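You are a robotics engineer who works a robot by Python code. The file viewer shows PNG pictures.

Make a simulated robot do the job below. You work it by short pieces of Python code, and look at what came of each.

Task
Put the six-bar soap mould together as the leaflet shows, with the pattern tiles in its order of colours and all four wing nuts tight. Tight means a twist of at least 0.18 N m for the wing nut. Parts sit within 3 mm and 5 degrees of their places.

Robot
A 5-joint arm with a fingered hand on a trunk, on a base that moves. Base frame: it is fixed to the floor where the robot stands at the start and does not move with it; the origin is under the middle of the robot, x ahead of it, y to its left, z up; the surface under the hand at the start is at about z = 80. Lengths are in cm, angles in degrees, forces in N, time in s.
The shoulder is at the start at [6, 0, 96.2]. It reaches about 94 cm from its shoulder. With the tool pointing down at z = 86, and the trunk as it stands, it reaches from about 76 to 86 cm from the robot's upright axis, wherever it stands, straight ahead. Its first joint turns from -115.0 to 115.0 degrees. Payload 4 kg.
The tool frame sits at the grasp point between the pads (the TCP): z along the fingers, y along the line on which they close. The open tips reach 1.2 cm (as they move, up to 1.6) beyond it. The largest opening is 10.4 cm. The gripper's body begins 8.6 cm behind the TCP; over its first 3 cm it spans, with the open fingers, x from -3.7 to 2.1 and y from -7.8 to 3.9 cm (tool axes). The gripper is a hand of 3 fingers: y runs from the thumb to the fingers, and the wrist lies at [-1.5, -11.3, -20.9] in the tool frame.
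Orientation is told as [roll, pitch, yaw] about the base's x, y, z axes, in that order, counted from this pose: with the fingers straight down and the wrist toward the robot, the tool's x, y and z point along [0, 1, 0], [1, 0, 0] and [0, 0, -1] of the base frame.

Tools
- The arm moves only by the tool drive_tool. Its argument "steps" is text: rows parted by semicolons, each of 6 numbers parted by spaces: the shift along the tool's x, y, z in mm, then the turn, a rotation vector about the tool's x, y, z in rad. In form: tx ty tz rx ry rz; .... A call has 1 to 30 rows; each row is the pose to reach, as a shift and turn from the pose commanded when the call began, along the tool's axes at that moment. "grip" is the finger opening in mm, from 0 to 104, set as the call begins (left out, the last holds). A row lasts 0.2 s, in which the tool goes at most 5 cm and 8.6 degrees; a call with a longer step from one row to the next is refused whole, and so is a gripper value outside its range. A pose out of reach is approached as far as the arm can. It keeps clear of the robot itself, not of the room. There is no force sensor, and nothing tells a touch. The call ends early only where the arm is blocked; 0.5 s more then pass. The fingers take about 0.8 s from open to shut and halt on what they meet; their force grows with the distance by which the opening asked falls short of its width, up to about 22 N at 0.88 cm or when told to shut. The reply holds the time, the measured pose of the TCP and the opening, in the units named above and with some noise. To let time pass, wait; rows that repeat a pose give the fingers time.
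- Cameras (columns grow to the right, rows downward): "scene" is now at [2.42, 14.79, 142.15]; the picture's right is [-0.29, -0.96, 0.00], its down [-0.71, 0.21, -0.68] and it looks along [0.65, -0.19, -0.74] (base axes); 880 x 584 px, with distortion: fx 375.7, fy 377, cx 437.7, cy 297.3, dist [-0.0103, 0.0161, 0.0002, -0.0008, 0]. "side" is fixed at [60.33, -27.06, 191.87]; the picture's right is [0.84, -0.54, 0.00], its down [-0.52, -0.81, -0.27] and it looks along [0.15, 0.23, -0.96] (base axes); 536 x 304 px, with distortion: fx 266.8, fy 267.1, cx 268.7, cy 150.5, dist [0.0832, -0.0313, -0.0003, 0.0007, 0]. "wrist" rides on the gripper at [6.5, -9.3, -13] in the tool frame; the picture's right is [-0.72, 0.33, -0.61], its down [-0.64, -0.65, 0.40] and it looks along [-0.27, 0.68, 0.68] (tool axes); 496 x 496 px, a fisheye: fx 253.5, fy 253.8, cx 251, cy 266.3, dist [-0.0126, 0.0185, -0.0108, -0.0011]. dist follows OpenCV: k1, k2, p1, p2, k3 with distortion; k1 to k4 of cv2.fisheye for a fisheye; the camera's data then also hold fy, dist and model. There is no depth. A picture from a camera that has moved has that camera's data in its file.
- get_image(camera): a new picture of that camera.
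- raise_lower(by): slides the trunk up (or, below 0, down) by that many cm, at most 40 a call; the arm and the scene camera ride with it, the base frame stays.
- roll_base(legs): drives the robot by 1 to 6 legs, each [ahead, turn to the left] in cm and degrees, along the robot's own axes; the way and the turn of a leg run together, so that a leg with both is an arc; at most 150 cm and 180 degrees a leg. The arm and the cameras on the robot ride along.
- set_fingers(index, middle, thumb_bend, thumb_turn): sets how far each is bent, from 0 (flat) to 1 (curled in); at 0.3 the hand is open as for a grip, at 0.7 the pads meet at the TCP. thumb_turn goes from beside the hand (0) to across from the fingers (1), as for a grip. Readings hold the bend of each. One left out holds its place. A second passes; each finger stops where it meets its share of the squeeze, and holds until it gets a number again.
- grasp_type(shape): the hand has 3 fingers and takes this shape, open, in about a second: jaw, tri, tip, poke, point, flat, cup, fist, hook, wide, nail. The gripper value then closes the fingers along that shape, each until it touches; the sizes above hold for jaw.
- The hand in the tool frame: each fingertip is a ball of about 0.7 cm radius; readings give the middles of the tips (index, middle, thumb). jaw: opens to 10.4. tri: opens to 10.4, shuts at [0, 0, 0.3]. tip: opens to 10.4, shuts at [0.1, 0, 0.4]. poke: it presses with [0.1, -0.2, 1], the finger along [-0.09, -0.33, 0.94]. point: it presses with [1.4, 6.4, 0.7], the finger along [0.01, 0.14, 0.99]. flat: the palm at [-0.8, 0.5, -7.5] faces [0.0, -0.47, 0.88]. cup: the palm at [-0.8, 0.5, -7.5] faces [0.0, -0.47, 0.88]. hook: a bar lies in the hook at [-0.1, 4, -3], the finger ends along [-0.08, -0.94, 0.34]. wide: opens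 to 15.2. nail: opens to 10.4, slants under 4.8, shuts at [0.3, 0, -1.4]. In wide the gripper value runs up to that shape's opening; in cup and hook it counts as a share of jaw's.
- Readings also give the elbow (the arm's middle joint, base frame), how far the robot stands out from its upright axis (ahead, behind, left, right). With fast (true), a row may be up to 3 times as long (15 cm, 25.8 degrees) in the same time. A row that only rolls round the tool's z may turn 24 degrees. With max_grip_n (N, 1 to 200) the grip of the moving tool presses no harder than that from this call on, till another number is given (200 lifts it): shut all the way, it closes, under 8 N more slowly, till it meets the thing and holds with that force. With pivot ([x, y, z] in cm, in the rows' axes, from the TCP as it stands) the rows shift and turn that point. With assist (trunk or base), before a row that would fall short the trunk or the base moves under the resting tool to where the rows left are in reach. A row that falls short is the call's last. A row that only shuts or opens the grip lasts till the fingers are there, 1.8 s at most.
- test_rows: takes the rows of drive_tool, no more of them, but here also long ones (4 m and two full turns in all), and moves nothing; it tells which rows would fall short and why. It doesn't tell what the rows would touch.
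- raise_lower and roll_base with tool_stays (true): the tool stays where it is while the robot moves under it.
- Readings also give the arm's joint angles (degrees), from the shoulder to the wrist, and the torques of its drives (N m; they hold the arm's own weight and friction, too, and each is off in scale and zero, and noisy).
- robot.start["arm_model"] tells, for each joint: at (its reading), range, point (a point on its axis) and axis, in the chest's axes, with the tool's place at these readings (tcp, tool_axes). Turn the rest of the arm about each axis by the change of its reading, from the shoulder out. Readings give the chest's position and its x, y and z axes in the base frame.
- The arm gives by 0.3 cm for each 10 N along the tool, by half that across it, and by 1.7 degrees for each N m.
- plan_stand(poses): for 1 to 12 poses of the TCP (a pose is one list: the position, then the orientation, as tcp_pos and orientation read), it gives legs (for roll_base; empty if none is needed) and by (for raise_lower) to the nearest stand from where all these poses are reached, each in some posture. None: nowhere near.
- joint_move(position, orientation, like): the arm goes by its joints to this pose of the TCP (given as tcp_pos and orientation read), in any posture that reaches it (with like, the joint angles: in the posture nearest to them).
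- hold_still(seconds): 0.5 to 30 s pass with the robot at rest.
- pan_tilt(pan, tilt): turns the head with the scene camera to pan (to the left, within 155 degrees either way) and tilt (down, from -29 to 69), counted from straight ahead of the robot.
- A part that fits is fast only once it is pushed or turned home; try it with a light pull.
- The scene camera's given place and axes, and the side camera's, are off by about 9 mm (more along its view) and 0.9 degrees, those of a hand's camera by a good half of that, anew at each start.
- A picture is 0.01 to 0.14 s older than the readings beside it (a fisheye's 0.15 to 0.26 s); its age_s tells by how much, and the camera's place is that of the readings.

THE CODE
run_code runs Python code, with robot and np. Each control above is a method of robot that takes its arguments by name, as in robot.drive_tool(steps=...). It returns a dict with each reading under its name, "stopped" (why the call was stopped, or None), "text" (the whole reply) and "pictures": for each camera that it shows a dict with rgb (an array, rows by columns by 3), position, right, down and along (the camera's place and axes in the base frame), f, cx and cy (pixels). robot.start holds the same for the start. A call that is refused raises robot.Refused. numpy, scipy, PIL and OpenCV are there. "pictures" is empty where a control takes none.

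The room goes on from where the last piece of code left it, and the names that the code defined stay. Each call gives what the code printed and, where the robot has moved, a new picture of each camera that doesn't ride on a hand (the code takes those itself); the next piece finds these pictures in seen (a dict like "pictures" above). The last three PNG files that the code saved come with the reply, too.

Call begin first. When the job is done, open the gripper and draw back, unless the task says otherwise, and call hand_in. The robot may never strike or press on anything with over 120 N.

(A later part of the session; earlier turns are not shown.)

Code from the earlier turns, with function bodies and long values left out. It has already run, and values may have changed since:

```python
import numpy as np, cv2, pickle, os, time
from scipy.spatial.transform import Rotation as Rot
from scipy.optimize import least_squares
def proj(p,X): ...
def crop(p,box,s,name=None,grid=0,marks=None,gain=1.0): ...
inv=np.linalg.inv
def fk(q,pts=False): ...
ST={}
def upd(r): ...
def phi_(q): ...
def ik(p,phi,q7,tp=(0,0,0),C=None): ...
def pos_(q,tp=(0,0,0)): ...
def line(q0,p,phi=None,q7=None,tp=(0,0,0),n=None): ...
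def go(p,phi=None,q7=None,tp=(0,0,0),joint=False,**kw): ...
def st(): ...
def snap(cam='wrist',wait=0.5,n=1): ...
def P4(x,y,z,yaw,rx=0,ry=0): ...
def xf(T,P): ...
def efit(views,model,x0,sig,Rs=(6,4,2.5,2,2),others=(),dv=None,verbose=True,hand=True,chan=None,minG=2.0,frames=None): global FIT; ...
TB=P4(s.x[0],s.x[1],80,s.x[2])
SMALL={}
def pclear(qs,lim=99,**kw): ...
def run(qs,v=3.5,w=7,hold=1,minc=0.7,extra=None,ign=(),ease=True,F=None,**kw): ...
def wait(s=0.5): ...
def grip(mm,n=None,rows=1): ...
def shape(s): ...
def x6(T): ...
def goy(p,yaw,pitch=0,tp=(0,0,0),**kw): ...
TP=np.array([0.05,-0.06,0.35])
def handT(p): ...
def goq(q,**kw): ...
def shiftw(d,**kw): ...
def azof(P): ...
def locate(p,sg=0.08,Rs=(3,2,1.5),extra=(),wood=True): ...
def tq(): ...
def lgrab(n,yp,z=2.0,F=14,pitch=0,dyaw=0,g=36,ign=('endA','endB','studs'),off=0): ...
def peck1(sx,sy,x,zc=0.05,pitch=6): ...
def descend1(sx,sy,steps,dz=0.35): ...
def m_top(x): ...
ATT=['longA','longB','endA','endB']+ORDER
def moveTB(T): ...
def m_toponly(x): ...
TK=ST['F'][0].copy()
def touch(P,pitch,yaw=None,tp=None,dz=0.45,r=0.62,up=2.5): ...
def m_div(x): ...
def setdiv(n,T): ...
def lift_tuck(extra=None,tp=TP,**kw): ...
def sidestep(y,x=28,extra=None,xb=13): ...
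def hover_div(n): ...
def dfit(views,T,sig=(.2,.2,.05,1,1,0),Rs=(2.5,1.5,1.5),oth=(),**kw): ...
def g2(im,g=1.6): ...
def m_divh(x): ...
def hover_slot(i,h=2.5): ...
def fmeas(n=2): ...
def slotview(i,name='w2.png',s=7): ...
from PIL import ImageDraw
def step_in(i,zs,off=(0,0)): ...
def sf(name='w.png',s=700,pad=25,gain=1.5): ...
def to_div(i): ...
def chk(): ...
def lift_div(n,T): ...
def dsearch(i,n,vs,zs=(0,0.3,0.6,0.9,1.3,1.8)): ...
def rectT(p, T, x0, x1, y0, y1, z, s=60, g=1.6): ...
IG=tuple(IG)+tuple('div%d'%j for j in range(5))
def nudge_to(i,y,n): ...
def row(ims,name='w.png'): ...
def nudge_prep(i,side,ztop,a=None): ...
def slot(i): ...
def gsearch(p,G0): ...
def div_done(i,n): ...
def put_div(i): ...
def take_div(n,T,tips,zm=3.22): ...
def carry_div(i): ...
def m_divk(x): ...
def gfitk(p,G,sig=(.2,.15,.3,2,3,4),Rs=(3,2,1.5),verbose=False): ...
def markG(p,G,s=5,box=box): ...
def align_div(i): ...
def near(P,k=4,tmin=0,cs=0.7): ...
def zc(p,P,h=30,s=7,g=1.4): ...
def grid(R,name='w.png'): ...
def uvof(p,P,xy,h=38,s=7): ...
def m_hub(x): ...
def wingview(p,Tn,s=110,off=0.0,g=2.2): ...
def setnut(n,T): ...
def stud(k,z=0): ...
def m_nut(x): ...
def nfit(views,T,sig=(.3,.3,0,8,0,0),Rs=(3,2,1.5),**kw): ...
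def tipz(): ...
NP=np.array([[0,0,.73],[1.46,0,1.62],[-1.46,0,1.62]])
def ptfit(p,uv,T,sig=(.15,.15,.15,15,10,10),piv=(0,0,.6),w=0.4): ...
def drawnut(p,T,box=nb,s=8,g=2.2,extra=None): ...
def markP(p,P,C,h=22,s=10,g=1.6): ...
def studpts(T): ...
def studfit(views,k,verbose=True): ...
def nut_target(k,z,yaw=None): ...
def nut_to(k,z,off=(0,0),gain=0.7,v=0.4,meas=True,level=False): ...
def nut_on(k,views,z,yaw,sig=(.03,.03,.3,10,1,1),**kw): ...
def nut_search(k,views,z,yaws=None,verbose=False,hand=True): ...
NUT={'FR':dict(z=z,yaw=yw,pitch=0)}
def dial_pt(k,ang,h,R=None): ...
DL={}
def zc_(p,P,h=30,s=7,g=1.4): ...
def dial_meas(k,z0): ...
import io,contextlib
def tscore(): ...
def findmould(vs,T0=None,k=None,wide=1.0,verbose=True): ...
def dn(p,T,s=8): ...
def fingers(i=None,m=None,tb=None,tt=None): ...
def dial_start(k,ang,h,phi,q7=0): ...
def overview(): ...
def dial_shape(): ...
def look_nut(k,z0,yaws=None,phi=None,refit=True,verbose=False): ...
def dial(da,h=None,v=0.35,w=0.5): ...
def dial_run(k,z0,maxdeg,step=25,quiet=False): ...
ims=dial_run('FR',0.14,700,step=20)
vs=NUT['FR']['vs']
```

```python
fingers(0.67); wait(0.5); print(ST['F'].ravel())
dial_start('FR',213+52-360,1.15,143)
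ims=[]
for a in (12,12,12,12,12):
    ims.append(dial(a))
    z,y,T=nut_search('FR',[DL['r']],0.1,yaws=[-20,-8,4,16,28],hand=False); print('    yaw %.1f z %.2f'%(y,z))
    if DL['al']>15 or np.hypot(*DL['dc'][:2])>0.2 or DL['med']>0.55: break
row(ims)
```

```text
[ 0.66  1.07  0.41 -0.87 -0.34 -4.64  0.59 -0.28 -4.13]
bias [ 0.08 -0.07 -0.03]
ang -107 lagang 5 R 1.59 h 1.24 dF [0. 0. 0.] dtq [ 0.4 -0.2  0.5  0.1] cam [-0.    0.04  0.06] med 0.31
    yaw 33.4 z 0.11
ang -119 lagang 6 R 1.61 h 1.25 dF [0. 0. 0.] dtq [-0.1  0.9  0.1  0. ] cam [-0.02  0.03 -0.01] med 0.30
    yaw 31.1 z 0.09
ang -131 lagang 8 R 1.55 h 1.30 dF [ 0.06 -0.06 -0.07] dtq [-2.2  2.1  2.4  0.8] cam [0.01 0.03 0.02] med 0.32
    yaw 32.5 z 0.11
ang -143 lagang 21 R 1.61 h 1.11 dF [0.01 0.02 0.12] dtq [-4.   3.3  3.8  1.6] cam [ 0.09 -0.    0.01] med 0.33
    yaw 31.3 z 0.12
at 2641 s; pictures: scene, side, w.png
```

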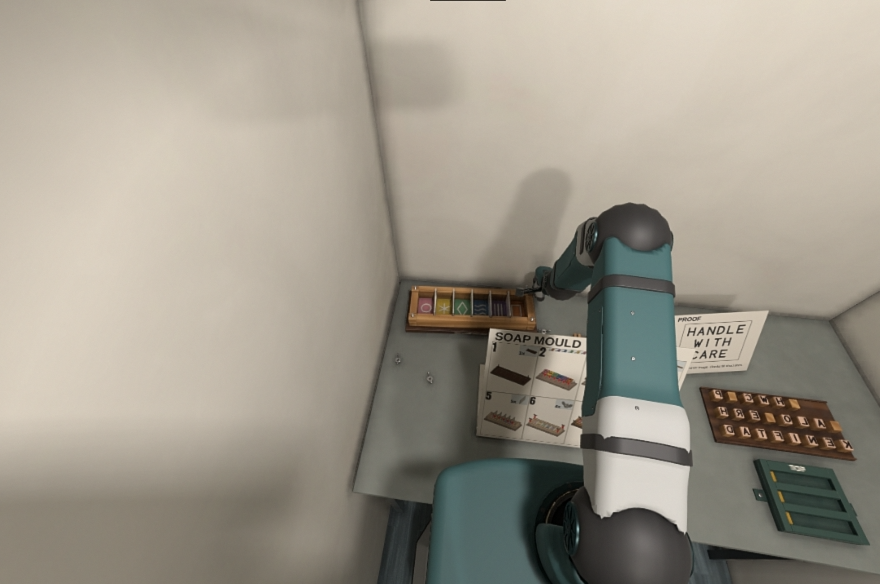

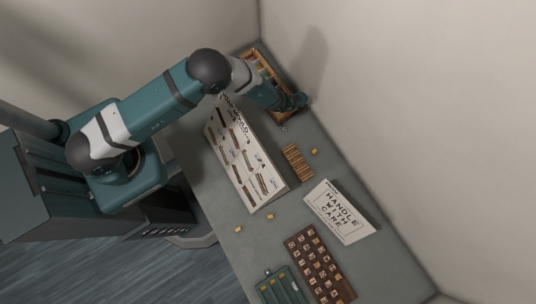

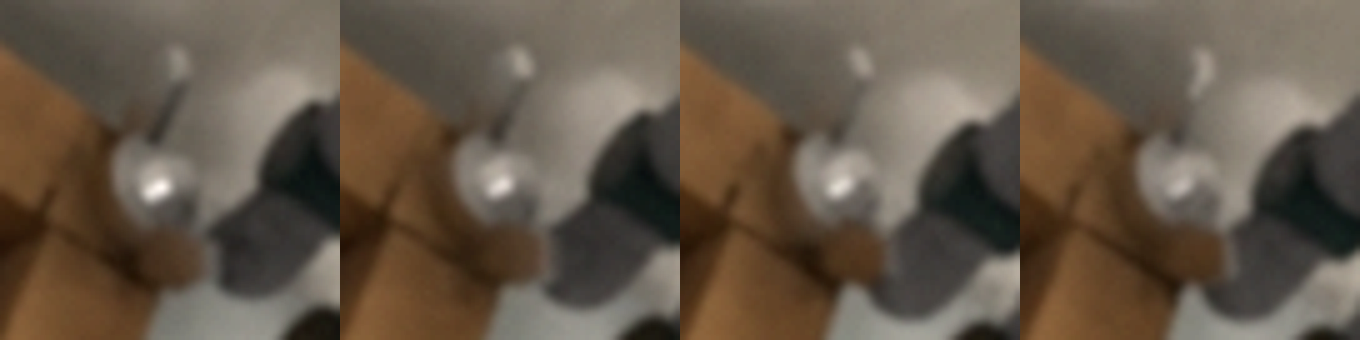

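```python
dial(-30); z,y=look_nut('FR',0.1,phi=143,yaws=[10,22,34])
go(np.array([93,-1,93.]),143,0,TP,v=2)
grip(104,200,rows=2); shape('poke'); fingers(0.46,0.69); wait(0.7); print(ST['F'].ravel(),ST['r']['bend'])
p=snap(); g2(crop(p,np.array([150,170,380,400]),3),1.6).save('w.png')
def tqs(n=6):
    out=[]
    for i in range(n): upd(robot.drive_tool(steps='0 0 0 0 0 0')); out.append(tq())
    return np.array(out)
A=tqs(8); print(A.round(2)); print(A.std(0).round(3))
TM=(ST['F'][0]+ST['F'][1])/2; P=pos_(ST['qc'],TM); a0=azof(P)
for d in (14,12,10,8,6,4,2,0,2,4,6):
    goy(P,a0+d,0,TM,v=0.5,w=2); wait(0.5); A=tqs(4); print(d,ST['q'][4],A.mean(0).round(2),A.std(0).round(2))
```

```text
ang -113 lagang 6 R 1.52 h 1.23 dF [-0.05  0.03  0.02] dtq [-0.1  0.2  0.1  0. ] cam [ 0.05 -0.01 -0.  ] med 0.26
mould moved [-0.04  0.01  0.04] now [91.38 26.06  3.16] score 305 med 0.25
nut z 0.086 yaw 32.9
[ 0.71  3.81  0.42 -0.96 -0.43 -2.05  0.59 -0.28 -4.13] [0.46, 0.8, 1.0, 1.0]
[[  0.07 -22.44  -5.06  -0.57   0.2 ]
 [ -0.11 -21.92  -5.46  -0.54   0.13]
 [ -0.19 -22.67  -5.24  -0.53   0.2 ]
 [  0.36 -22.7   -5.66  -0.55   0.15]
 [  0.   -22.3   -5.35  -0.44   0.2 ]
 [  0.22 -22.38  -5.51  -0.54   0.21]
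 [  0.66 -22.47  -5.77  -0.52   0.16]
 [  0.33 -22.48  -6.13  -0.51   0.2 ]]
[0.262 0.227 0.312 0.036 0.028]
14 -18.2 [ -0.02 -22.26  -5.43  -0.55   0.23] [0.17 0.18 0.34 0.03 0.05]
12 -16.2 [ -0.2  -22.27  -5.14  -0.57   0.21] [0.11 0.16 0.25 0.03 0.06]
10 -13.7 [  0.34 -22.56  -5.4   -0.54   0.19] [0.18 0.24 0.41 0.02 0.03]
8 -11.2 [ -0.26 -22.51  -5.64  -0.52   0.17] [0.21 0.38 0.42 0.05 0.06]
6 -8.8 [  0.17 -22.36  -5.19  -0.53   0.19] [0.16 0.05 0.22 0.02 0.01]
4 -6.5 [ -0.01 -22.39  -5.46  -0.56   0.19] [0.13 0.29 0.21 0.04 0.04]
2 -4.2 [  0.16 -22.32  -5.44  -0.49   0.15] [0.22 0.14 0.13 0.05 0.03]
0 -1.8 [ -0.06 -22.34  -5.86  -0.56   0.24] [0.27 0.12 0.14 0.03 0.03]
2 -3.9 [  0.34 -22.5   -5.41  -0.53   0.21] [0.12 0.27 0.22 0.05 0.06]
4 -6.2 [ -0.06 -22.4   -5.42  -0.54   0.17] [0.06 0.26 0.22 0.04 0.05]
6 -8.5 [  0.04 -22.58  -5.95  -0.51   0.18] [0.28 0.35 0.22 0.05 0.05]
at 2688 s; pictures: scene, side, w2.png, w.png
```

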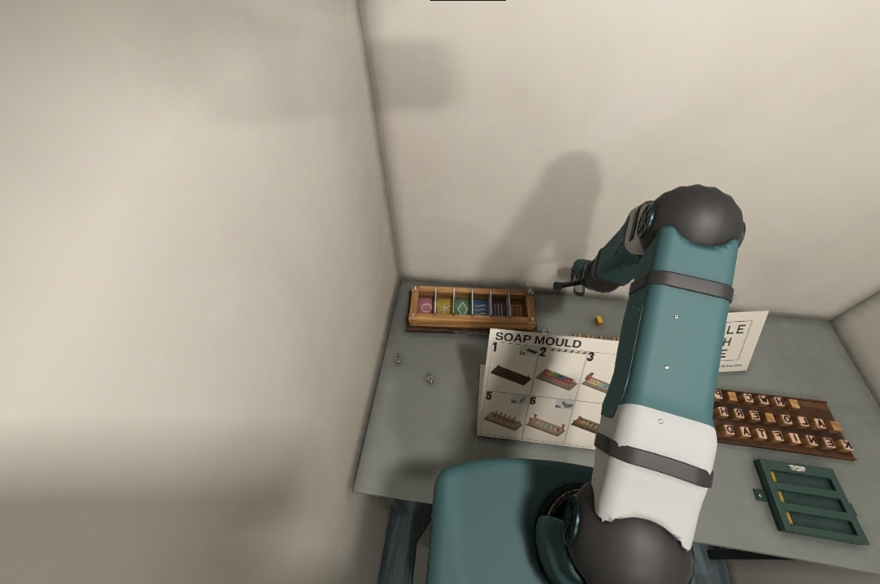

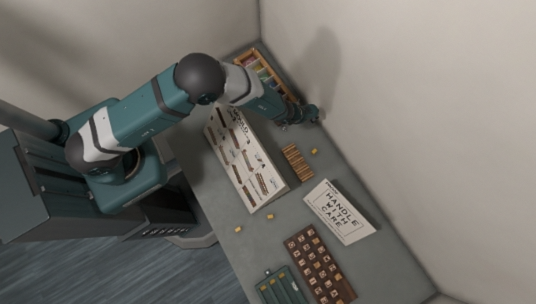

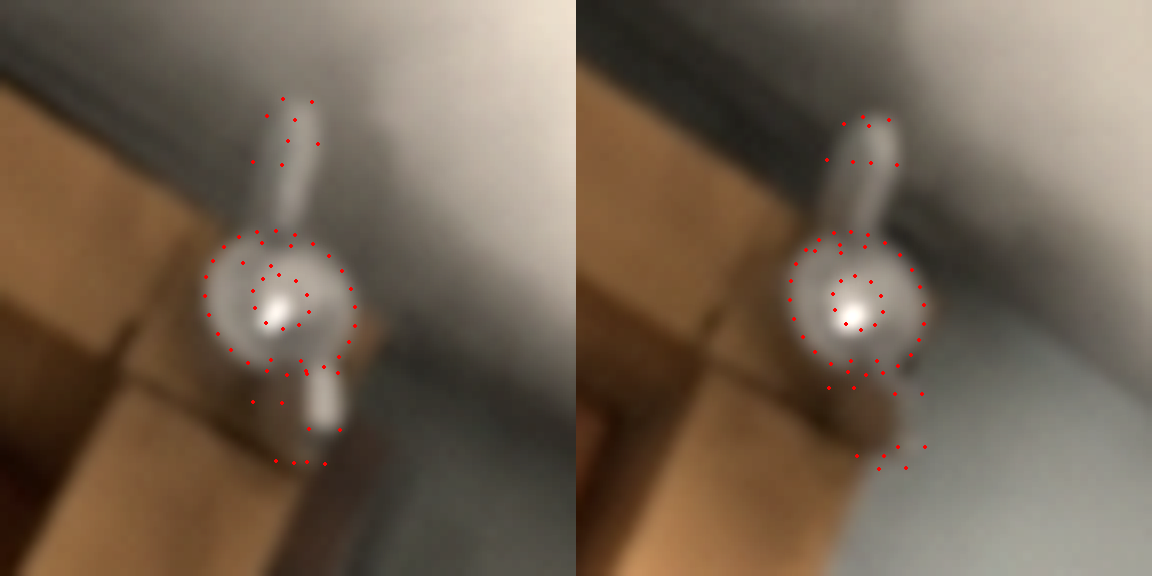

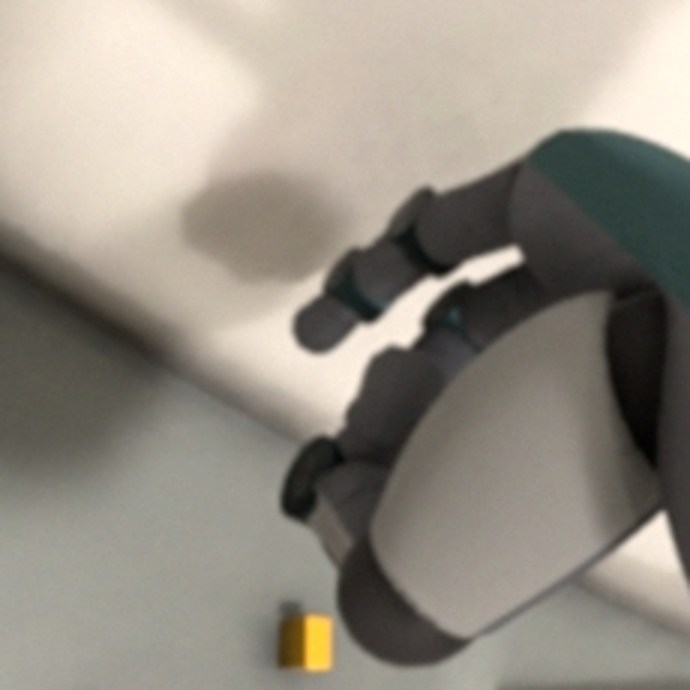

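```python
ims=[]
for cfg in [(None,0.69),(0.46,0.5),(0.46,0.68)]:
    fingers(*cfg); p=snap(wait=0.8); print(cfg,ST['F'].ravel(),ST['r']['bend'])
    im=g2(crop(p,np.array([170,190,370,390]),3),1.6); d=ImageDraw.Draw(im)
    for u,v in (proj(p,xf(handT(p),ST['F']))-[170,190]+.5)*3: d.ellipse([u-2,v-2,u+2,v+2],fill=(255,0,0))
    ims.append(im)
row(ims); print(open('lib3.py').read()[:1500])
```

```text
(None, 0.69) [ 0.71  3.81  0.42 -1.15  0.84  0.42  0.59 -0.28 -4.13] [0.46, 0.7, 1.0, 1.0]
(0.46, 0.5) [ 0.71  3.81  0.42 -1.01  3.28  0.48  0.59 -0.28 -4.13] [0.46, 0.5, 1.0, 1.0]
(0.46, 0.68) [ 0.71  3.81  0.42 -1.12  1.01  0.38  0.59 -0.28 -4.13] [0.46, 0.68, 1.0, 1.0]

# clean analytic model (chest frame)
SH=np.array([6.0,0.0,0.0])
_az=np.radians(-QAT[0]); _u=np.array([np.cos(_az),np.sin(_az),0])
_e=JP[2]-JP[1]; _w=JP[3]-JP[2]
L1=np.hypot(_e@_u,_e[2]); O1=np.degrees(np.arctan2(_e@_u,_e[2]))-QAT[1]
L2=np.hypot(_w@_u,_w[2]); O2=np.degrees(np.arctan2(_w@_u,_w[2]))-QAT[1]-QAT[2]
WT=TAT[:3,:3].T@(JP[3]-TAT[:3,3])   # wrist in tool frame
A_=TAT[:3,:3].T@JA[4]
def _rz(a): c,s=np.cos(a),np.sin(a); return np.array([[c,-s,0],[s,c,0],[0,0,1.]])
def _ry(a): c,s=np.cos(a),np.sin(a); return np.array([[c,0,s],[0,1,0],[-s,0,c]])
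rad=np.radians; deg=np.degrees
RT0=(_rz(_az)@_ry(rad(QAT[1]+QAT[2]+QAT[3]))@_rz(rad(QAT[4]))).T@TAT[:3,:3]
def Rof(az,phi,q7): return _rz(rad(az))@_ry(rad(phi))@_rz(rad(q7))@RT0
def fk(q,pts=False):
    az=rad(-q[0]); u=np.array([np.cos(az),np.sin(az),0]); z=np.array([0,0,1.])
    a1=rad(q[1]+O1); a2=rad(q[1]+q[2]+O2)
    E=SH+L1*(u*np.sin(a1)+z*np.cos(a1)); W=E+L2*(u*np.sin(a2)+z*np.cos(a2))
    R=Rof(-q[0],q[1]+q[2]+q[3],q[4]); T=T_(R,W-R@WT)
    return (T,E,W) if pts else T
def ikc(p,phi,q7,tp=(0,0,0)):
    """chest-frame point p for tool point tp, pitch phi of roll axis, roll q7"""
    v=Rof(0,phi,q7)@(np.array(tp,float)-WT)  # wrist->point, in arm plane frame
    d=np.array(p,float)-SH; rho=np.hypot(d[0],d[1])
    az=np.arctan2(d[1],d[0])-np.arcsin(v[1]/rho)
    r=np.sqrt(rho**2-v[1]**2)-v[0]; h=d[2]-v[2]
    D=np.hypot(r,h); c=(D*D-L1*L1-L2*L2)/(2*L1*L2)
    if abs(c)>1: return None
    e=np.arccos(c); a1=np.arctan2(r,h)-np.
at 2693 s; pictures: scene, side, w.png
```

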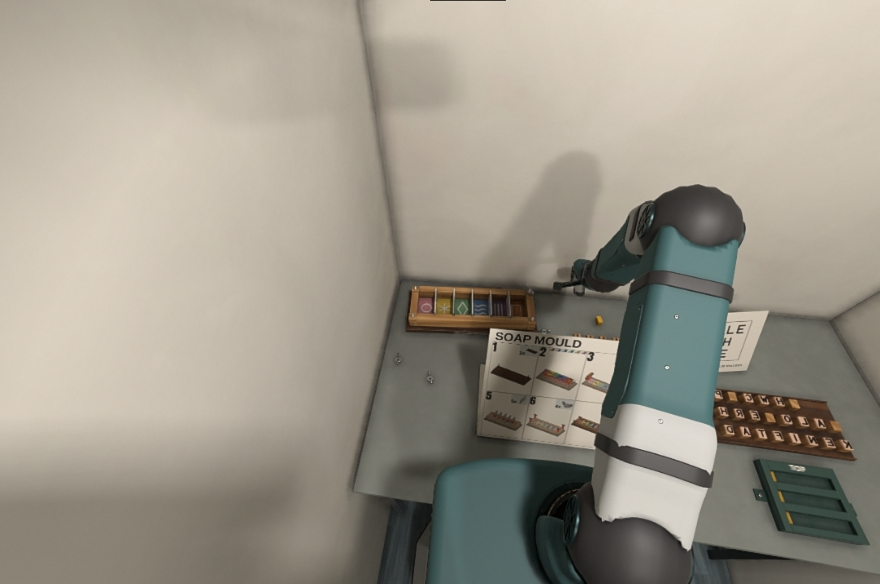

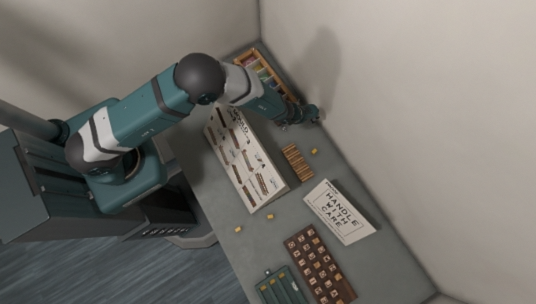

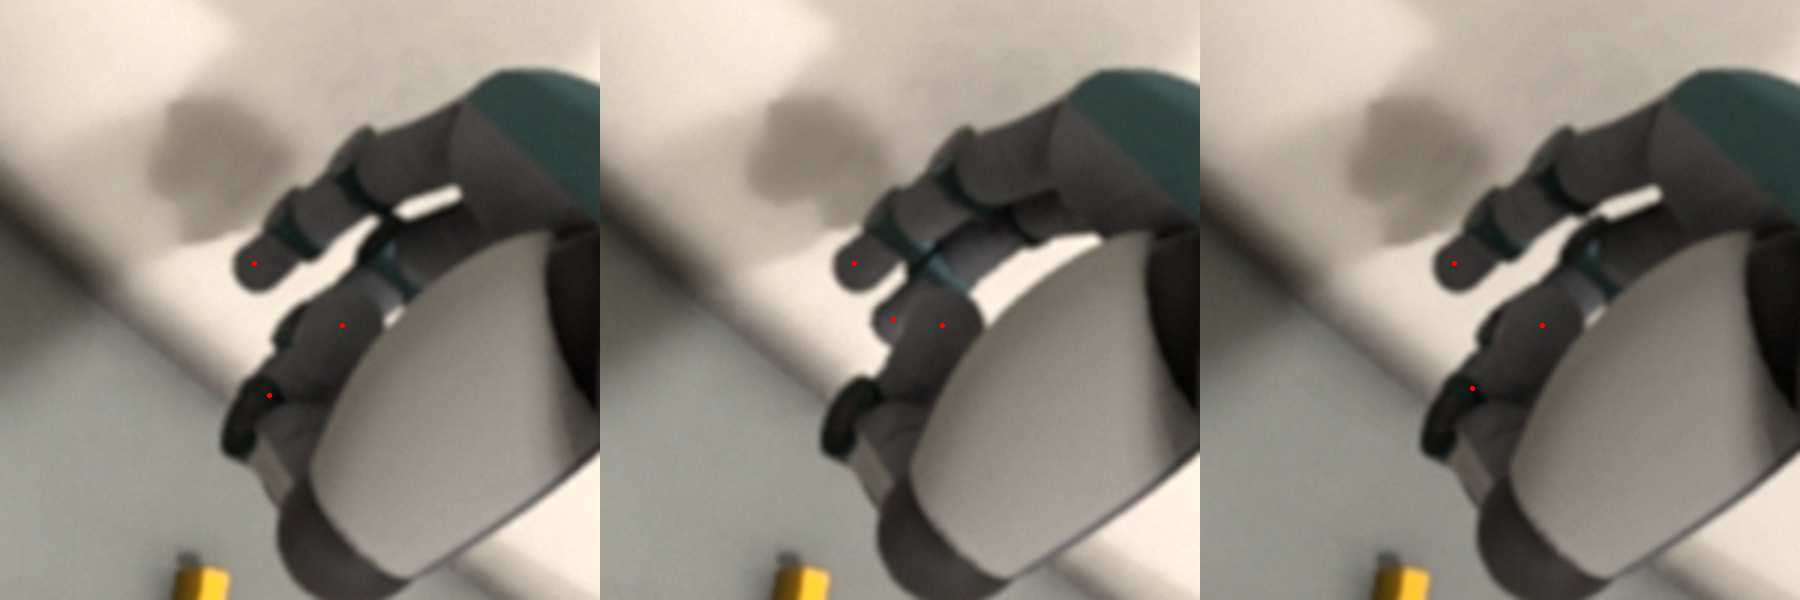

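```python
def jac(q,P,C=None):
    C=ST['C0'] if C is None else C; T0=C@fk(q); loc=xf(inv(T0),P)[0]; J=np.zeros((6,5))
    for j in range(5):
        d=np.zeros(5); d[j]=0.01; T1=C@fk(q+d)
        J[:3,j]=(xf(T1,loc)[0]-P)/100/np.radians(0.01); J[3:,j]=Rot.from_matrix(T1[:3,:3]@T0[:3,:3].T).as_rotvec()/np.radians(0.01)
    return J
def wrench(dt,P,n=8,Ldir=None):
    """wrench that the hand puts on the thing at P"""
    J=jac(ST['q'],np.array(P,float)); sg=np.array([.25,.25,.3,.04,.04])/np.sqrt(n/2)+np.array([.03,.08,.05,.01,.005])+0.04*np.abs(dt)
    Pr=np.diag(1/np.array([30,30,30,.06,.06,3.])**2); A=J@np.diag(1/sg**2)@J.T+Pr
    W=np.linalg.solve(A,J@(dt/sg**2)); return W,np.sqrt(np.diag(inv(A)))
def fork_q(k,Lyaw,h,off=(0,0),ia=0,ib=1,F=None):
    """arm joints: the line from tip ib to tip ia is level with the given yaw, its middle on the stud axis"""
    F=DL['FF'] if F is None else F; tm=(F[ia]+F[ib])/2; L=(F[ia]-F[ib])/np.linalg.norm(F[ia]-F[ib]); P=stud(k,h)[:3,3]+np.r_[off,0]; d=np.array([np.cos(np.radians(Lyaw)),np.sin(np.radians(Lyaw)),0])
    def f(x):
        q=ik(P,x[0],x[1],tm)
        return np.ones(3)*9 if q is None else (ST['C0']@fk(q))[:3,:3]@L-d
    s=least_squares(f,[143.,0.]); assert s.cost<1e-8,s.x; return ik(P,s.x[0],s.x[1],tm)
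setnut('nFR',P4(*stud('FR',0.05)[:3,3],33)); ATT.append('nFR'); IG=IG+('nFR','nNR','nFL','nNL')
DL['FF']=ST['F'].copy()
lift_tuck(); sidestep(-18); st()
for Ly in (33+27+10,33+27,33+27-20,33+27-40):
    q=fork_q('FR',Ly,1.15); print(Ly,q,phi_(q),pclear([q],2))
```

```text
base [  3.  -18.7  49.7]
base [ 28.2 -18.2  -0.1]
t 2713.2 tcp [75.7, -33.44, 120.04] [-5.3, 0.3, -14.5] gap 4.59 q [ 21.4   1.9 132.2   8.7  -8.7] phi 142.8 err [ 0.18  0.05 -0.12  0.08 -0.07 -0.1 ] base [27.74, -18.42, -0.1] cz 129.24
70 [-23.385  72.023  84.046 -24.51  -18.368] 131.55923071365655 {'studs': 0.1, 'endA': 0.6, 'longA': 0.45, 'nFR': -0.11}
60 [-22.984  71.282  79.447 -10.782  -5.034] 139.94674967753792 {'studs': 0.09, 'endA': 0.5, 'longA': 0.45, 'nFR': -0.12}
40 [-22.406  71.762  74.517   1.122  18.899] 147.40097686994648 {'back': 1.97, 'studs': 0.05, 'endA': 0.43, 'longA': 0.47, 'nFR': -0.66}
20 [-22.096  71.779  74.633   2.679  41.966] 149.0912536316699 {'back': 1.63, 'studs': 0.03, 'endA': 0.43, 'longA': 0.55, 'nFR': -0.52}
at 2713 s; pictures: scene, side
```

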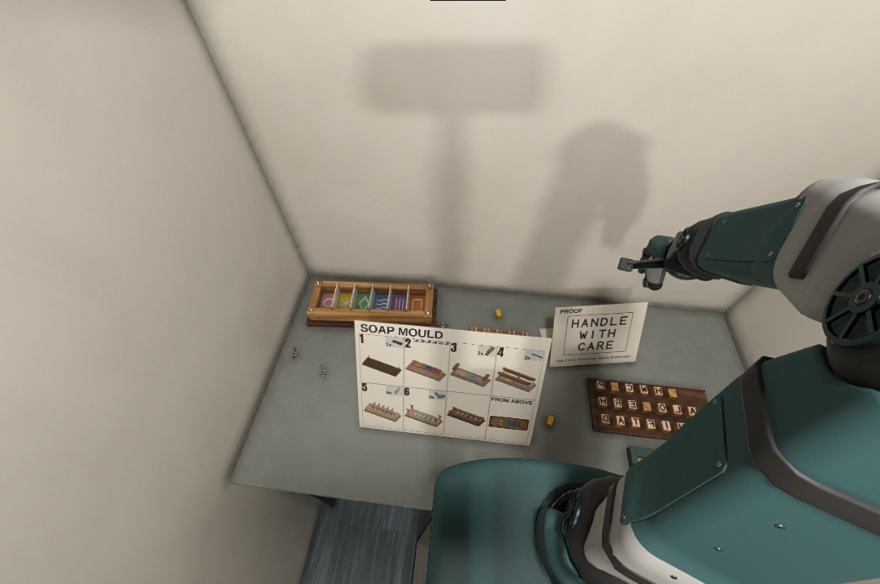

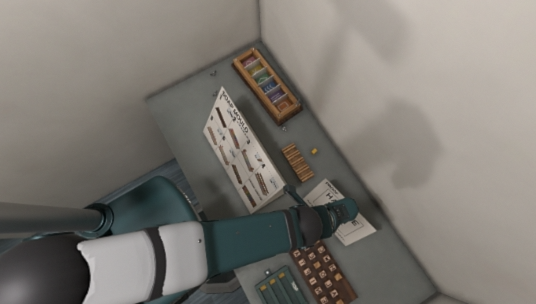

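```python
def fork_tips(r,k,ia=0,ib=1):
    t=xf(handT(r),ST['F'][[ia,ib]])-stud(k)[:3,3]; L=t[0]-t[1]; return t.mean(0),np.degrees(np.arctan2(L[1],L[0])),t
def fork_hover(k,Ly,h=1.15):
    DL.update(k=k,Ly=Ly,h=h,off=np.zeros(2),dh=0.0,FF=ST['F'].copy())
    q=fork_q(k,Ly,h); tm=(DL['FF'][0]+DL['FF'][1])/2; P=pos_(q,tm)
    if pos_(ST['qc'],tm)[2]>105:
        goq(ik(P+[-3,0,27],max(phi_(q),150),q[4],tm)); go(P+[-1,0,12],max(phi_(q),148),q[4],tm,v=2.5)
    go(P+[0,0,4],phi_(q),q[4],tm,v=2); go(P+[0,0,1.6],phi_(q),q[4],tm,v=1,ign=IG)
    p=snap(n=3); r=locate(p); c,a,t=fork_tips(r,k); print('fork centre',c.round(2),'L yaw %.1f'%a,'cam',(r['position']-p['position']).round(2),'med %.2f'%np.median(np.abs(FIT['es'][0])))
    DL['off']=-c[:2]*0.6; DL['dh']=-(c[2]-h-1.6)*0.6; DL['t0']=tqs(12).mean(0); print('baseline',DL['t0'].round(2))
    return drawnut(r,SMALL['n'+k][0],box=np.array([180,230,320,370]),s=5,g=1.7,extra=t+stud(k)[:3,3]-[0,0,1.6])
print(ST['F'].ravel())
fork_hover('FR',71).save('w.png')
```

```text
[ 0.71  3.81  0.42 -1.12  1.01  0.38  0.59 -0.28 -4.13]
fork centre [-0.17  0.01  2.87] L yaw 71.2 cam [-0.08 -0.11  0.14] med 0.26
baseline [  0.05 -23.84  -5.58  -0.68   0.2 ]
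at 2726 s; pictures: scene, side, w.png
```

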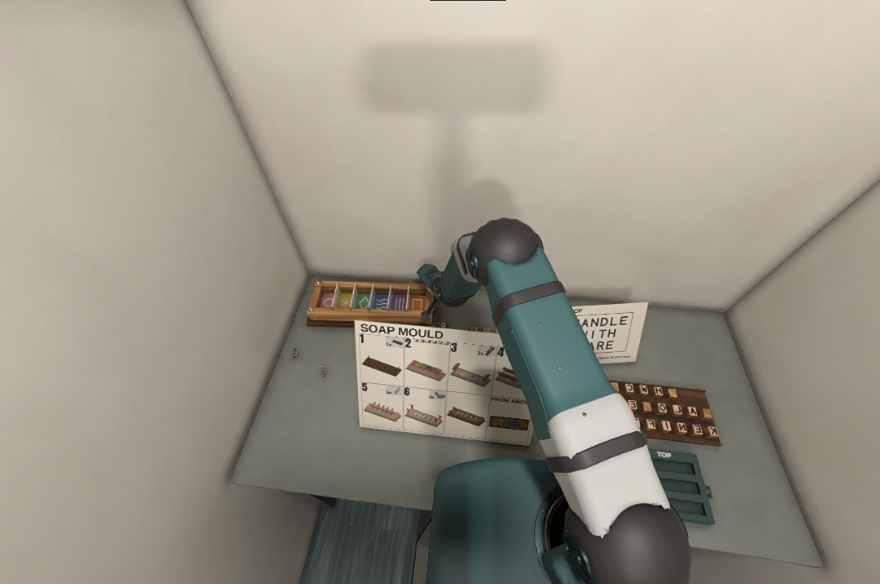

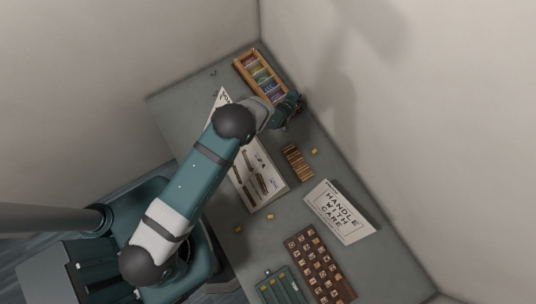

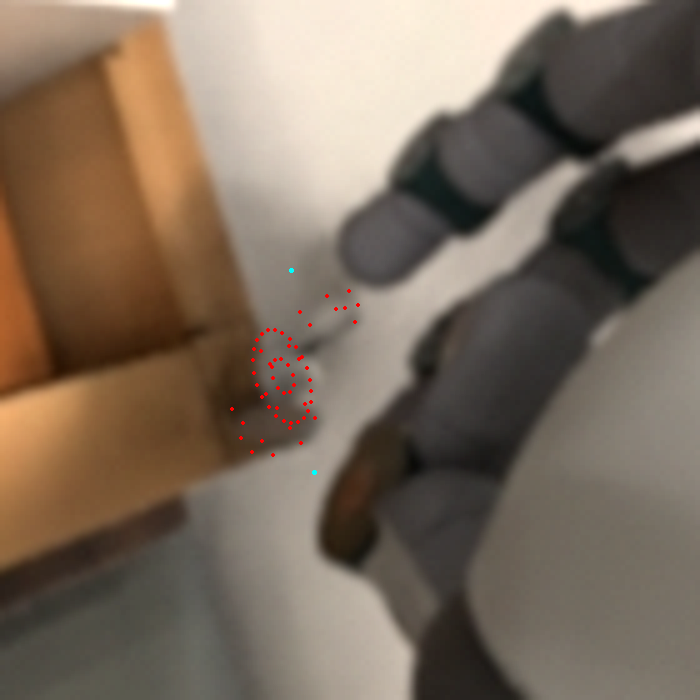

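```python
def fork_go(Ly,v=0.3,n=8,w=0.5):
    k=DL['k']; q=fork_q(k,Ly,DL['h']+DL['dh'],DL['off'])
    tm=(DL['FF'][0]+DL['FF'][1])/2
    run(line(ST['qc'],pos_(q,tm),phi_(q),q[4],tm),v=v,w=1.5,ign=IG); DL['Ly']=Ly; wait(w)
    dt=tqs(n).mean(0)-DL['t0']; W,sd=wrench(dt,stud(k,DL['h'])[:3,3],n); DL['W']=W; DL['dt']=dt
    p=snap(wait=0,n=2); r=locate(p,sg=0.12); DL['r']=r; c,a,t=fork_tips(r,k); DL['dc']=r['position']-p['position']; DL['La']=a
    print('Ly %.0f act %.1f c'%(Ly,a),c.round(2),'F',W[:3].round(1),'Mz %.3f (+-%.3f)'%(W[5],sd[5]),'dq7 %.2f'%dt[4],'dF',(ST['F'][:2]-DL['FF'][:2]).round(2).ravel(),'cam',DL['dc'][:2].round(2))
    return zc_(r,stud(k,1.2)[:3,3],36,5,1.6)
ims=[fork_go(71,v=0.5)]
DL['t0']=DL['t0']+DL['dt']*(np.linalg.norm(DL['W'][:3])<1.5)*np.array([0,1,1,0,0])
for Ly in (66,62,59,56,53,50,47):
    ims.append(fork_go(Ly))
    if DL['W'][5]<-0.2 or np.linalg.norm(DL['W'][:3])>7: break
grid([ims[:4],ims[4:]] if len(ims)>4 else [ims])
```

```text
Ly 71 act 71.1 c [ 0.   -0.03  1.15] F [-1.2 -0.4  1. ] Mz -0.008 (+-0.077) dq7 0.01 dF [0. 0. 0. 0. 0. 0.] cam [-0.02 -0.04]
Ly 66 act 66.3 c [0.04 0.06 1.15] F [-1.  -0.4  1.1] Mz 0.003 (+-0.066) dq7 -0.00 dF [0. 0. 0. 0. 0. 0.] cam [-0.   -0.01]
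Ly 62 act 72.8 c [-0.16 -0.08  1.04] F [-0.6 -1.4  1.6] Mz -0.025 (+-0.061) dq7 -0.00 dF [ 0.1  -0.89  0.07  0.08 -0.02  0.04] cam [0.01 0.03]
Ly 59 act 52.8 c [ 0.39 -0.    1.04] F [-1.6 -1.5  1.4] Mz -0.001 (+-0.058) dq7 -0.02 dF [-0.11  0.53 -0.03 -0.04 -0.17  0.01] cam [-0.01  0.03]
Ly 56 act 57.8 c [ 0.06 -0.09  1.16] F [-1.1 -1.   1.5] Mz 0.006 (+-0.056) dq7 -0.02 dF [-0.04 -0.14 -0.05 -0.03  0.02 -0.02] cam [0.04 0.05]
Ly 53 act 56.7 c [-0.11 -0.13  1.16] F [-1.4 -0.5  3.1] Mz -0.054 (+-0.054) dq7 0.05 dF [ 0.02 -0.29  0.03 -0.13 -0.19  0.  ] cam [0.05 0.03]
Ly 50 act 53.8 c [ 0.01 -0.03  1.14] F [-1.3  0.1  3.4] Mz -0.099 (+-0.055) dq7 0.11 dF [ 0.07 -0.28 -0.02  0.13  0.12 -0.13] cam [ 0.04 -0.01]
Ly 47 act 47.9 c [-0.05 -0.13  1.16] F [-0.9 -0.6  3.2] Mz -0.096 (+-0.053) dq7 0.09 dF [-0.06 -0.3  -0.05 -0.16 -0.36  0.06] cam [-0.02 -0.03]
at 2783 s; pictures: scene, side, w.png
```

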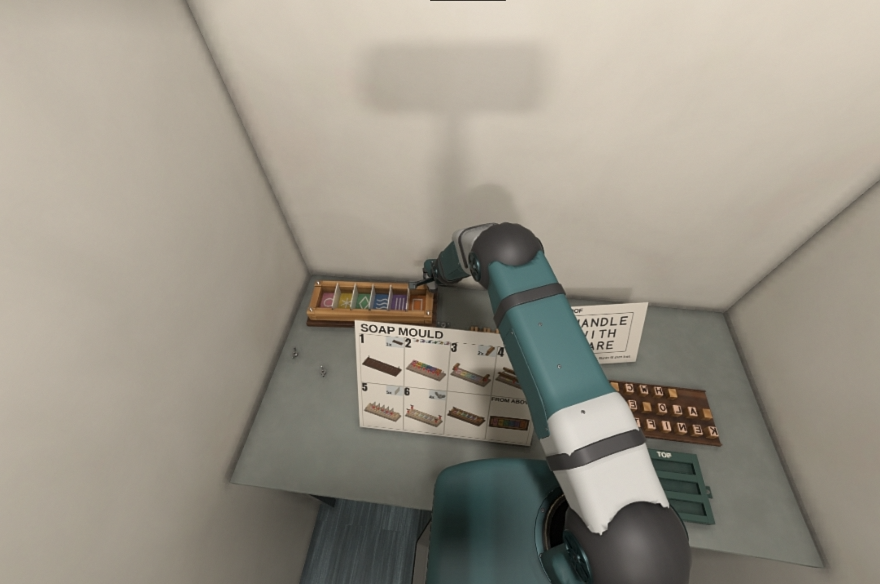

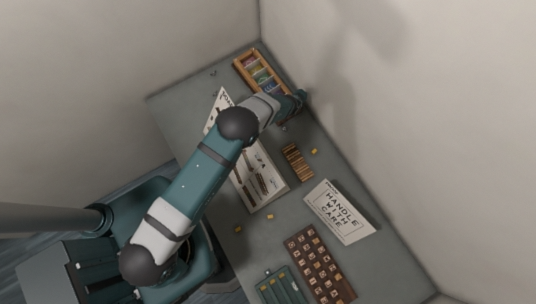

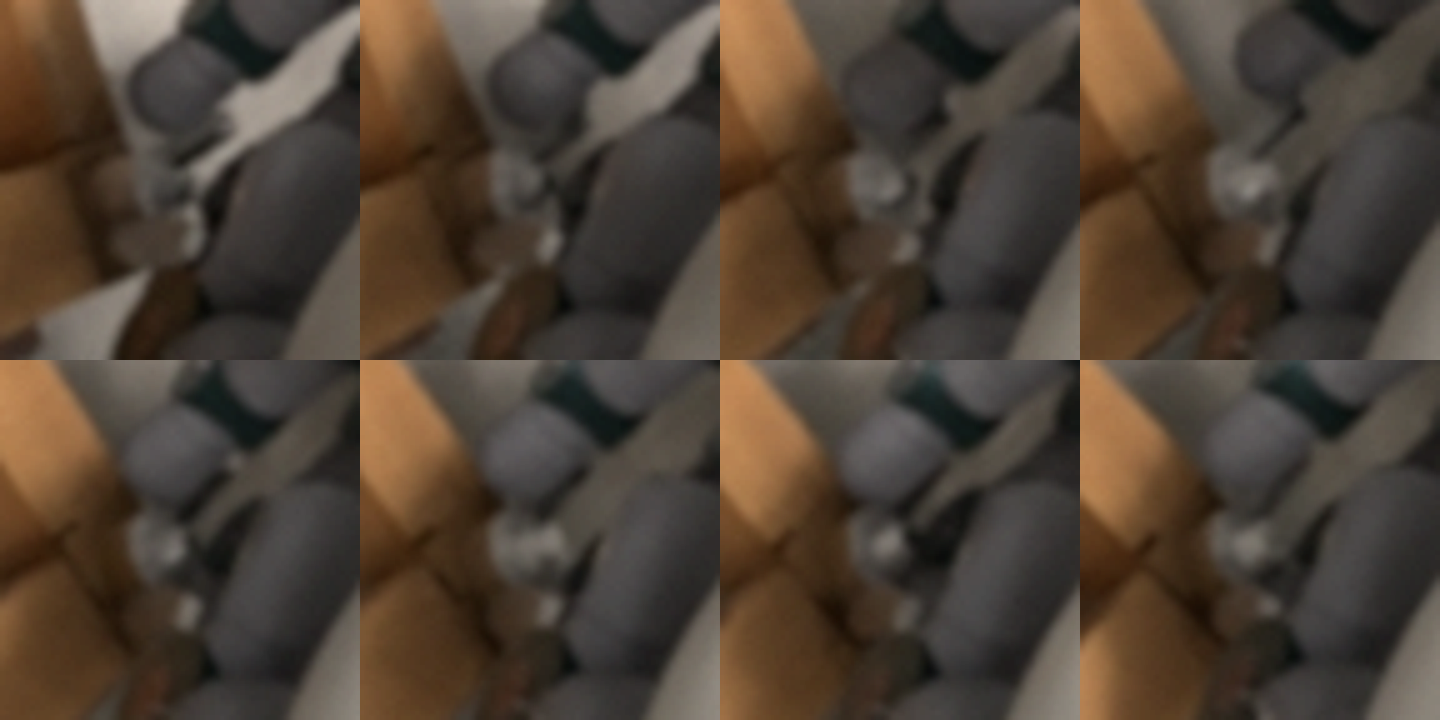

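```python
def dnut(r,k,yaw,s=5):
    T=P4(*stud(k,0.08)[:3,3],yaw); c=proj(r,T[:3,3]+[0,0,1.1])[0]; box=np.r_[c-36,c+36].round().astype(int); im=g2(crop(r,box,s),1.7); d=ImageDraw.Draw(im)
    for j,yw in enumerate((yaw,yaw-15,yaw-30)):
        for u,v in (proj(r,xf(P4(*T[:3,3],yw),NP[1:]))-box[:2]+.5)*s: d.ellipse([u-2,v-2,u+2,v+2],fill=[(255,0,0),(0,255,0),(0,128,255)][j])
    return im
ims=[dnut(DL['r'],'FR',33)]
for Ly in (44,41,38,35,32,29,26):
    fork_go(Ly); ims.append(dnut(DL['r'],'FR',33))
    if DL['W'][5]<-0.27 or np.linalg.norm(DL['W'][:2])>6: break
grid([ims[:4],ims[4:]] if len(ims)>4 else [ims]); print(ST['r']['bend'])
```

```text
Ly 44 act 52.6 c [ 0.06 -0.08  1.23] F [-1.9 -0.3  3.2] Mz -0.091 (+-0.052) dq7 0.09 dF [ 0.1  -0.24 -0.06 -0.01  0.37 -0.05] cam [-0.07 -0.05]
Ly 41 act 46.7 c [ 0.1  -0.05  1.32] F [-1.1 -0.5  2.3] Mz -0.086 (+-0.050) dq7 0.08 dF [-0.01 -0.31 -0.05 -0.16  0.   -0.05] cam [0.03 0.01]
Ly 38 act 40.2 c [ 0.03 -0.07  1.13] F [-0.9 -0.8  2.3] Mz -0.130 (+-0.051) dq7 0.11 dF [-0.07 -0.29 -0.06 -0.09 -0.09  0.08] cam [-0.03 -0.06]
Ly 35 act 38.0 c [0.02 0.06 1.17] F [-1.5 -1.   3. ] Mz -0.100 (+-0.049) dq7 0.08 dF [ 0.1  -0.26 -0.01  0.09 -0.04 -0.04] cam [0.13 0.09]
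Ly 32 act 33.6 c [-0.07 -0.08  1.12] F [-1.  -1.   3.1] Mz -0.089 (+-0.049) dq7 0.08 dF [-0.06 -0.35 -0.02 -0.15 -0.28  0.12] cam [-0.   -0.05]
Ly 29 act 32.7 c [0.03 0.   1.22] F [-1.4  0.1  3.7] Mz -0.101 (+-0.050) dq7 0.11 dF [ 0.1  -0.24 -0.02  0.14  0.08 -0.16] cam [ 0.06 -0.  ]
Ly 26 act 29.0 c [-0.08  0.03  1.17] F [-2.2 -0.9  2.8] Mz -0.125 (+-0.049) dq7 0.10 dF [ 0.01 -0.24  0.   -0.15 -0.18  0.01] cam [-0.03 -0.  ]
[0.48, 0.69, 1.0, 1.0]
at 2838 s; pictures: scene, side, w.png
```

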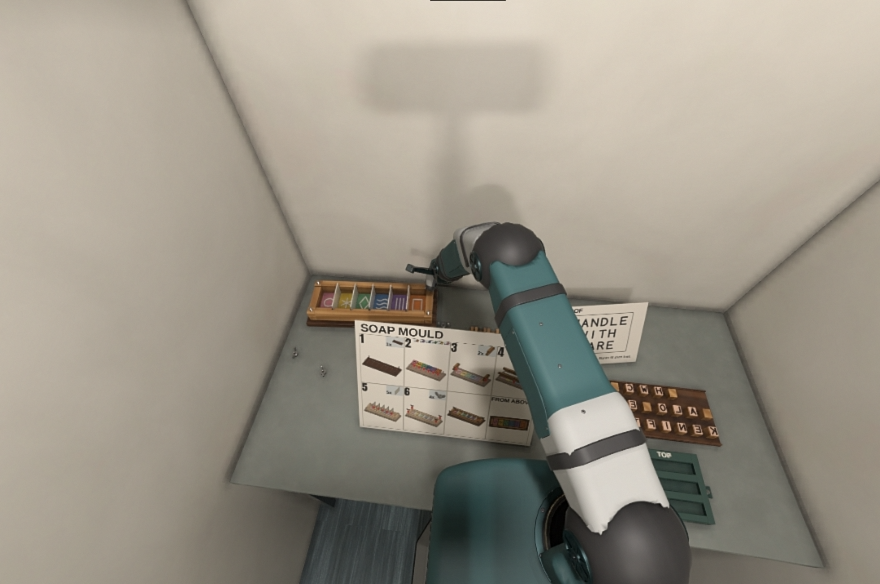

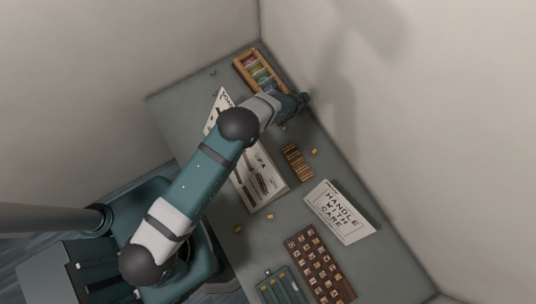

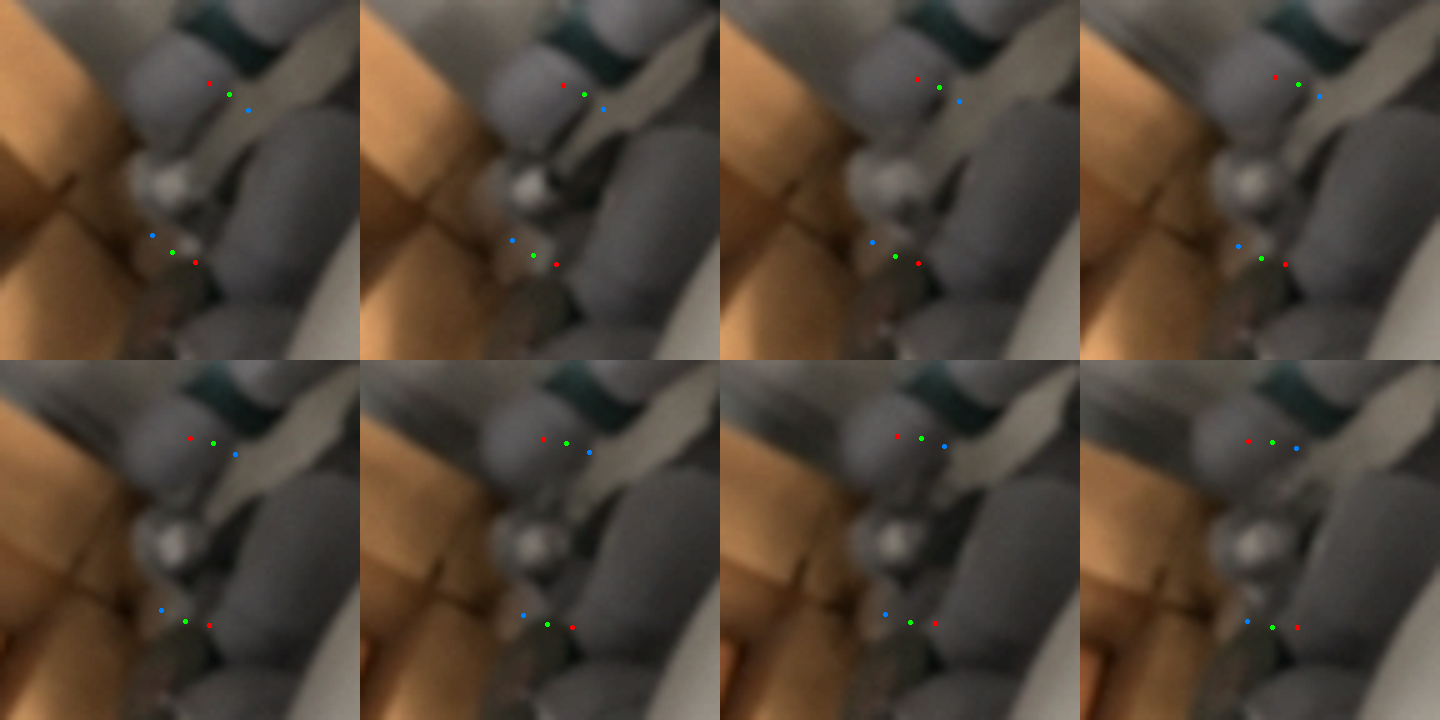

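```python
for Ly in (20,10,0,-10):
    q=fork_q('FR',Ly,1.15); print(Ly,q,phi_(q),pclear([q],2))
ims=[]
for Ly in (22,18,14,10):
    fork_go(Ly,n=10); ims.append(dnut(DL['r'],'FR',10))
    if DL['W'][5]<-0.27 or np.linalg.norm(DL['W'][:2])>6: break
row(ims)
```

```text
20 [-22.096  71.779  74.633   2.679  41.966] 149.0912536316699 {'back': 1.56, 'studs': 0.04, 'endA': 0.33, 'longA': 0.5, 'nFR': -0.64}
10 [-22.05   71.574  76.176   0.596  53.601] 148.34679759246166 {'back': 1.69, 'studs': 0.05, 'endA': 0.32, 'longA': 0.54, 'nFR': -0.75}
0 [-22.083  71.393  78.571  -3.586  65.501] 146.37814495773944 {'studs': 0.08, 'endA': 0.32, 'longA': 0.46, 'nFR': -0.95}
-10 [-22.201  71.546  81.727 -10.587  77.903] 142.68507626967357 {'studs': 0.14, 'endA': 0.32, 'longA': 0.37, 'nFR': -0.71}
Ly 22 act 25.5 c [-0.11 -0.06  1.3 ] F [-1.3 -1.4  2.2] Mz -0.059 (+-0.046) dq7 0.04 dF [-0.01 -0.34 -0.03 -0.16 -0.21 -0.02] cam [-0.03 -0.08]
Ly 18 act 23.0 c [-0.23 -0.05  1.26] F [-0.4 -0.1  2.4] Mz -0.092 (+-0.048) dq7 0.10 dF [ 0.01 -0.41  0.   -0.09 -0.15 -0.1 ] cam [-0.16 -0.13]
Ly 14 act 17.1 c [0.02 0.01 1.12] F [-1.6 -0.8  2.7] Mz -0.117 (+-0.048) dq7 0.10 dF [ 0.   -0.39 -0.02  0.02 -0.03  0.05] cam [-0.04 -0.09]
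Ly 10 act 9.6 c [ 0.14 -0.18  1.32] F [-1.4  0.1  0.8] Mz 0.033 (+-0.047) dq7 -0.04 dF [-0.06 -0.15  0.08  0.19  0.06 -0.02] cam [-0.01 -0.18]
at 2878 s; pictures: scene, side, w.png
```

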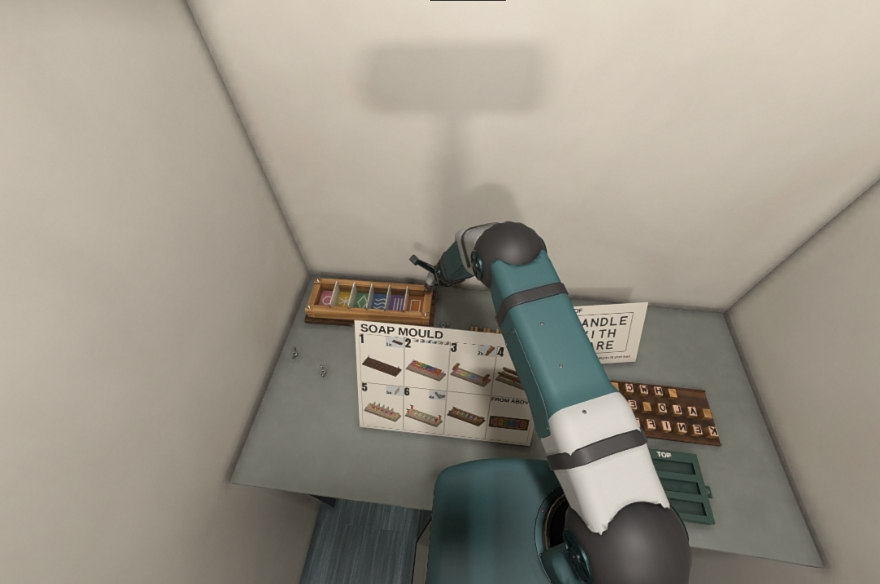

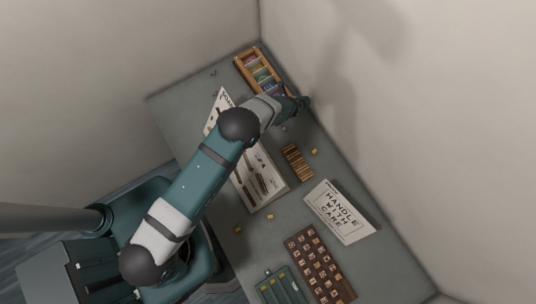

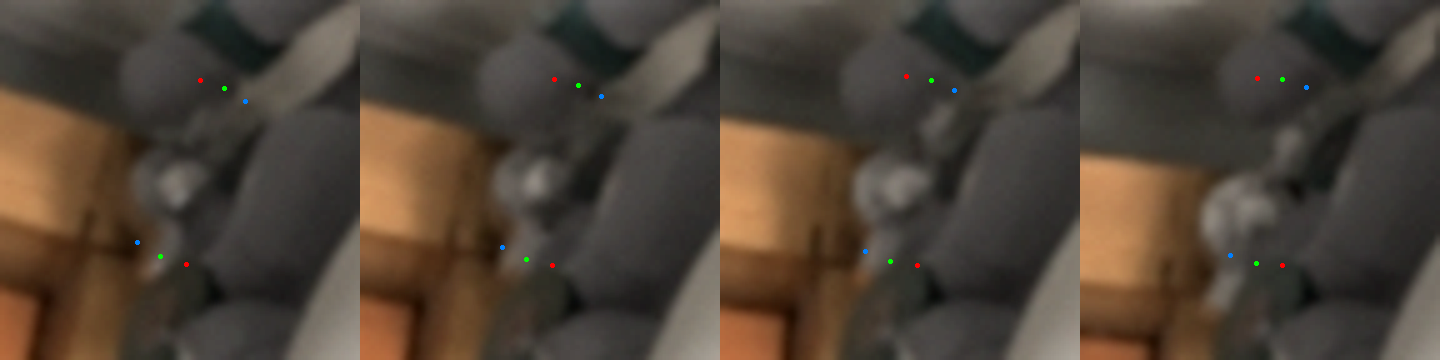

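```python
A=tqs(16)-DL['t0']; print(A[:,4].round(2), ST['F'][:2].ravel())
tm=(DL['FF'][0]+DL['FF'][1])/2
shiftw([0,0.6,1.2],v=0.5,ign=IG); shiftw([0,0,2.5],v=1,ign=IG); wait(0.5); print('baseline now',tqs(12).mean(0).round(2),DL['t0'].round(2))
LOOK={'FR':[(-1.5,-7,5.0),(-1,-2,6)]}
def look_nut(k,z0,yaws=None,phi=143,q7=0,refit=True,verbose=False):
    S=stud(k)[:3,3]; vs=[]
    P0=pos_(ST['qc'],TK)
    if P0[2]<S[2]+3.2: go(np.r_[P0[:2],S[2]+3.9],None,None,TK,v=1,ign=IG)
    for d in LOOK[k]:
        go(S+d,phi,q7,TK,v=2); vs.append(snap(n=3))
    if refit:
        Tm,med=findmould(vs,TB,k); assert med<0.33; moveTB(Tm)
    vs=[locate(p) for p in vs]
    z,y,T=nut_search(k,vs,z0,yaws,verbose=verbose); print('nut z %.3f yaw %.1f (to mould %.1f)'%(z,y,(y-x6(TB)[3])%180)); NUT.setdefault(k,{}).update(z=z,yaw=y,T=T,vs=vs); setnut('n'+k,P4(*stud(k,max(z-0.08,0))[:3,3],y))
    if 'n'+k not in ATT: ATT.append('n'+k)
    row([dn(p,T) for p in vs],'w2.png'); return z,y
z,y=look_nut('FR',0.08,phi=143,q7=18)
```

```text
[-0.06  0.01 -0.02 -0.07 -0.02 -0.02 -0.12 -0.05 -0.08 -0.03 -0.06 -0.03 -0.18 -0.12 -0.09 -0.04] [ 0.65  3.66  0.5  -0.88  1.27  0.18]
baseline now [  0.02 -24.38  -6.34  -0.49   0.16] [  0.05 -23.84  -5.58  -0.68   0.2 ]
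mould moved [ 0.3   0.58 -2.01] now [91.65 26.66  1.16] score 337 med 0.21
nut z 0.030 yaw 160.7 (to mould 159.5)
at 2901 s; pictures: scene, side, w2.png
```

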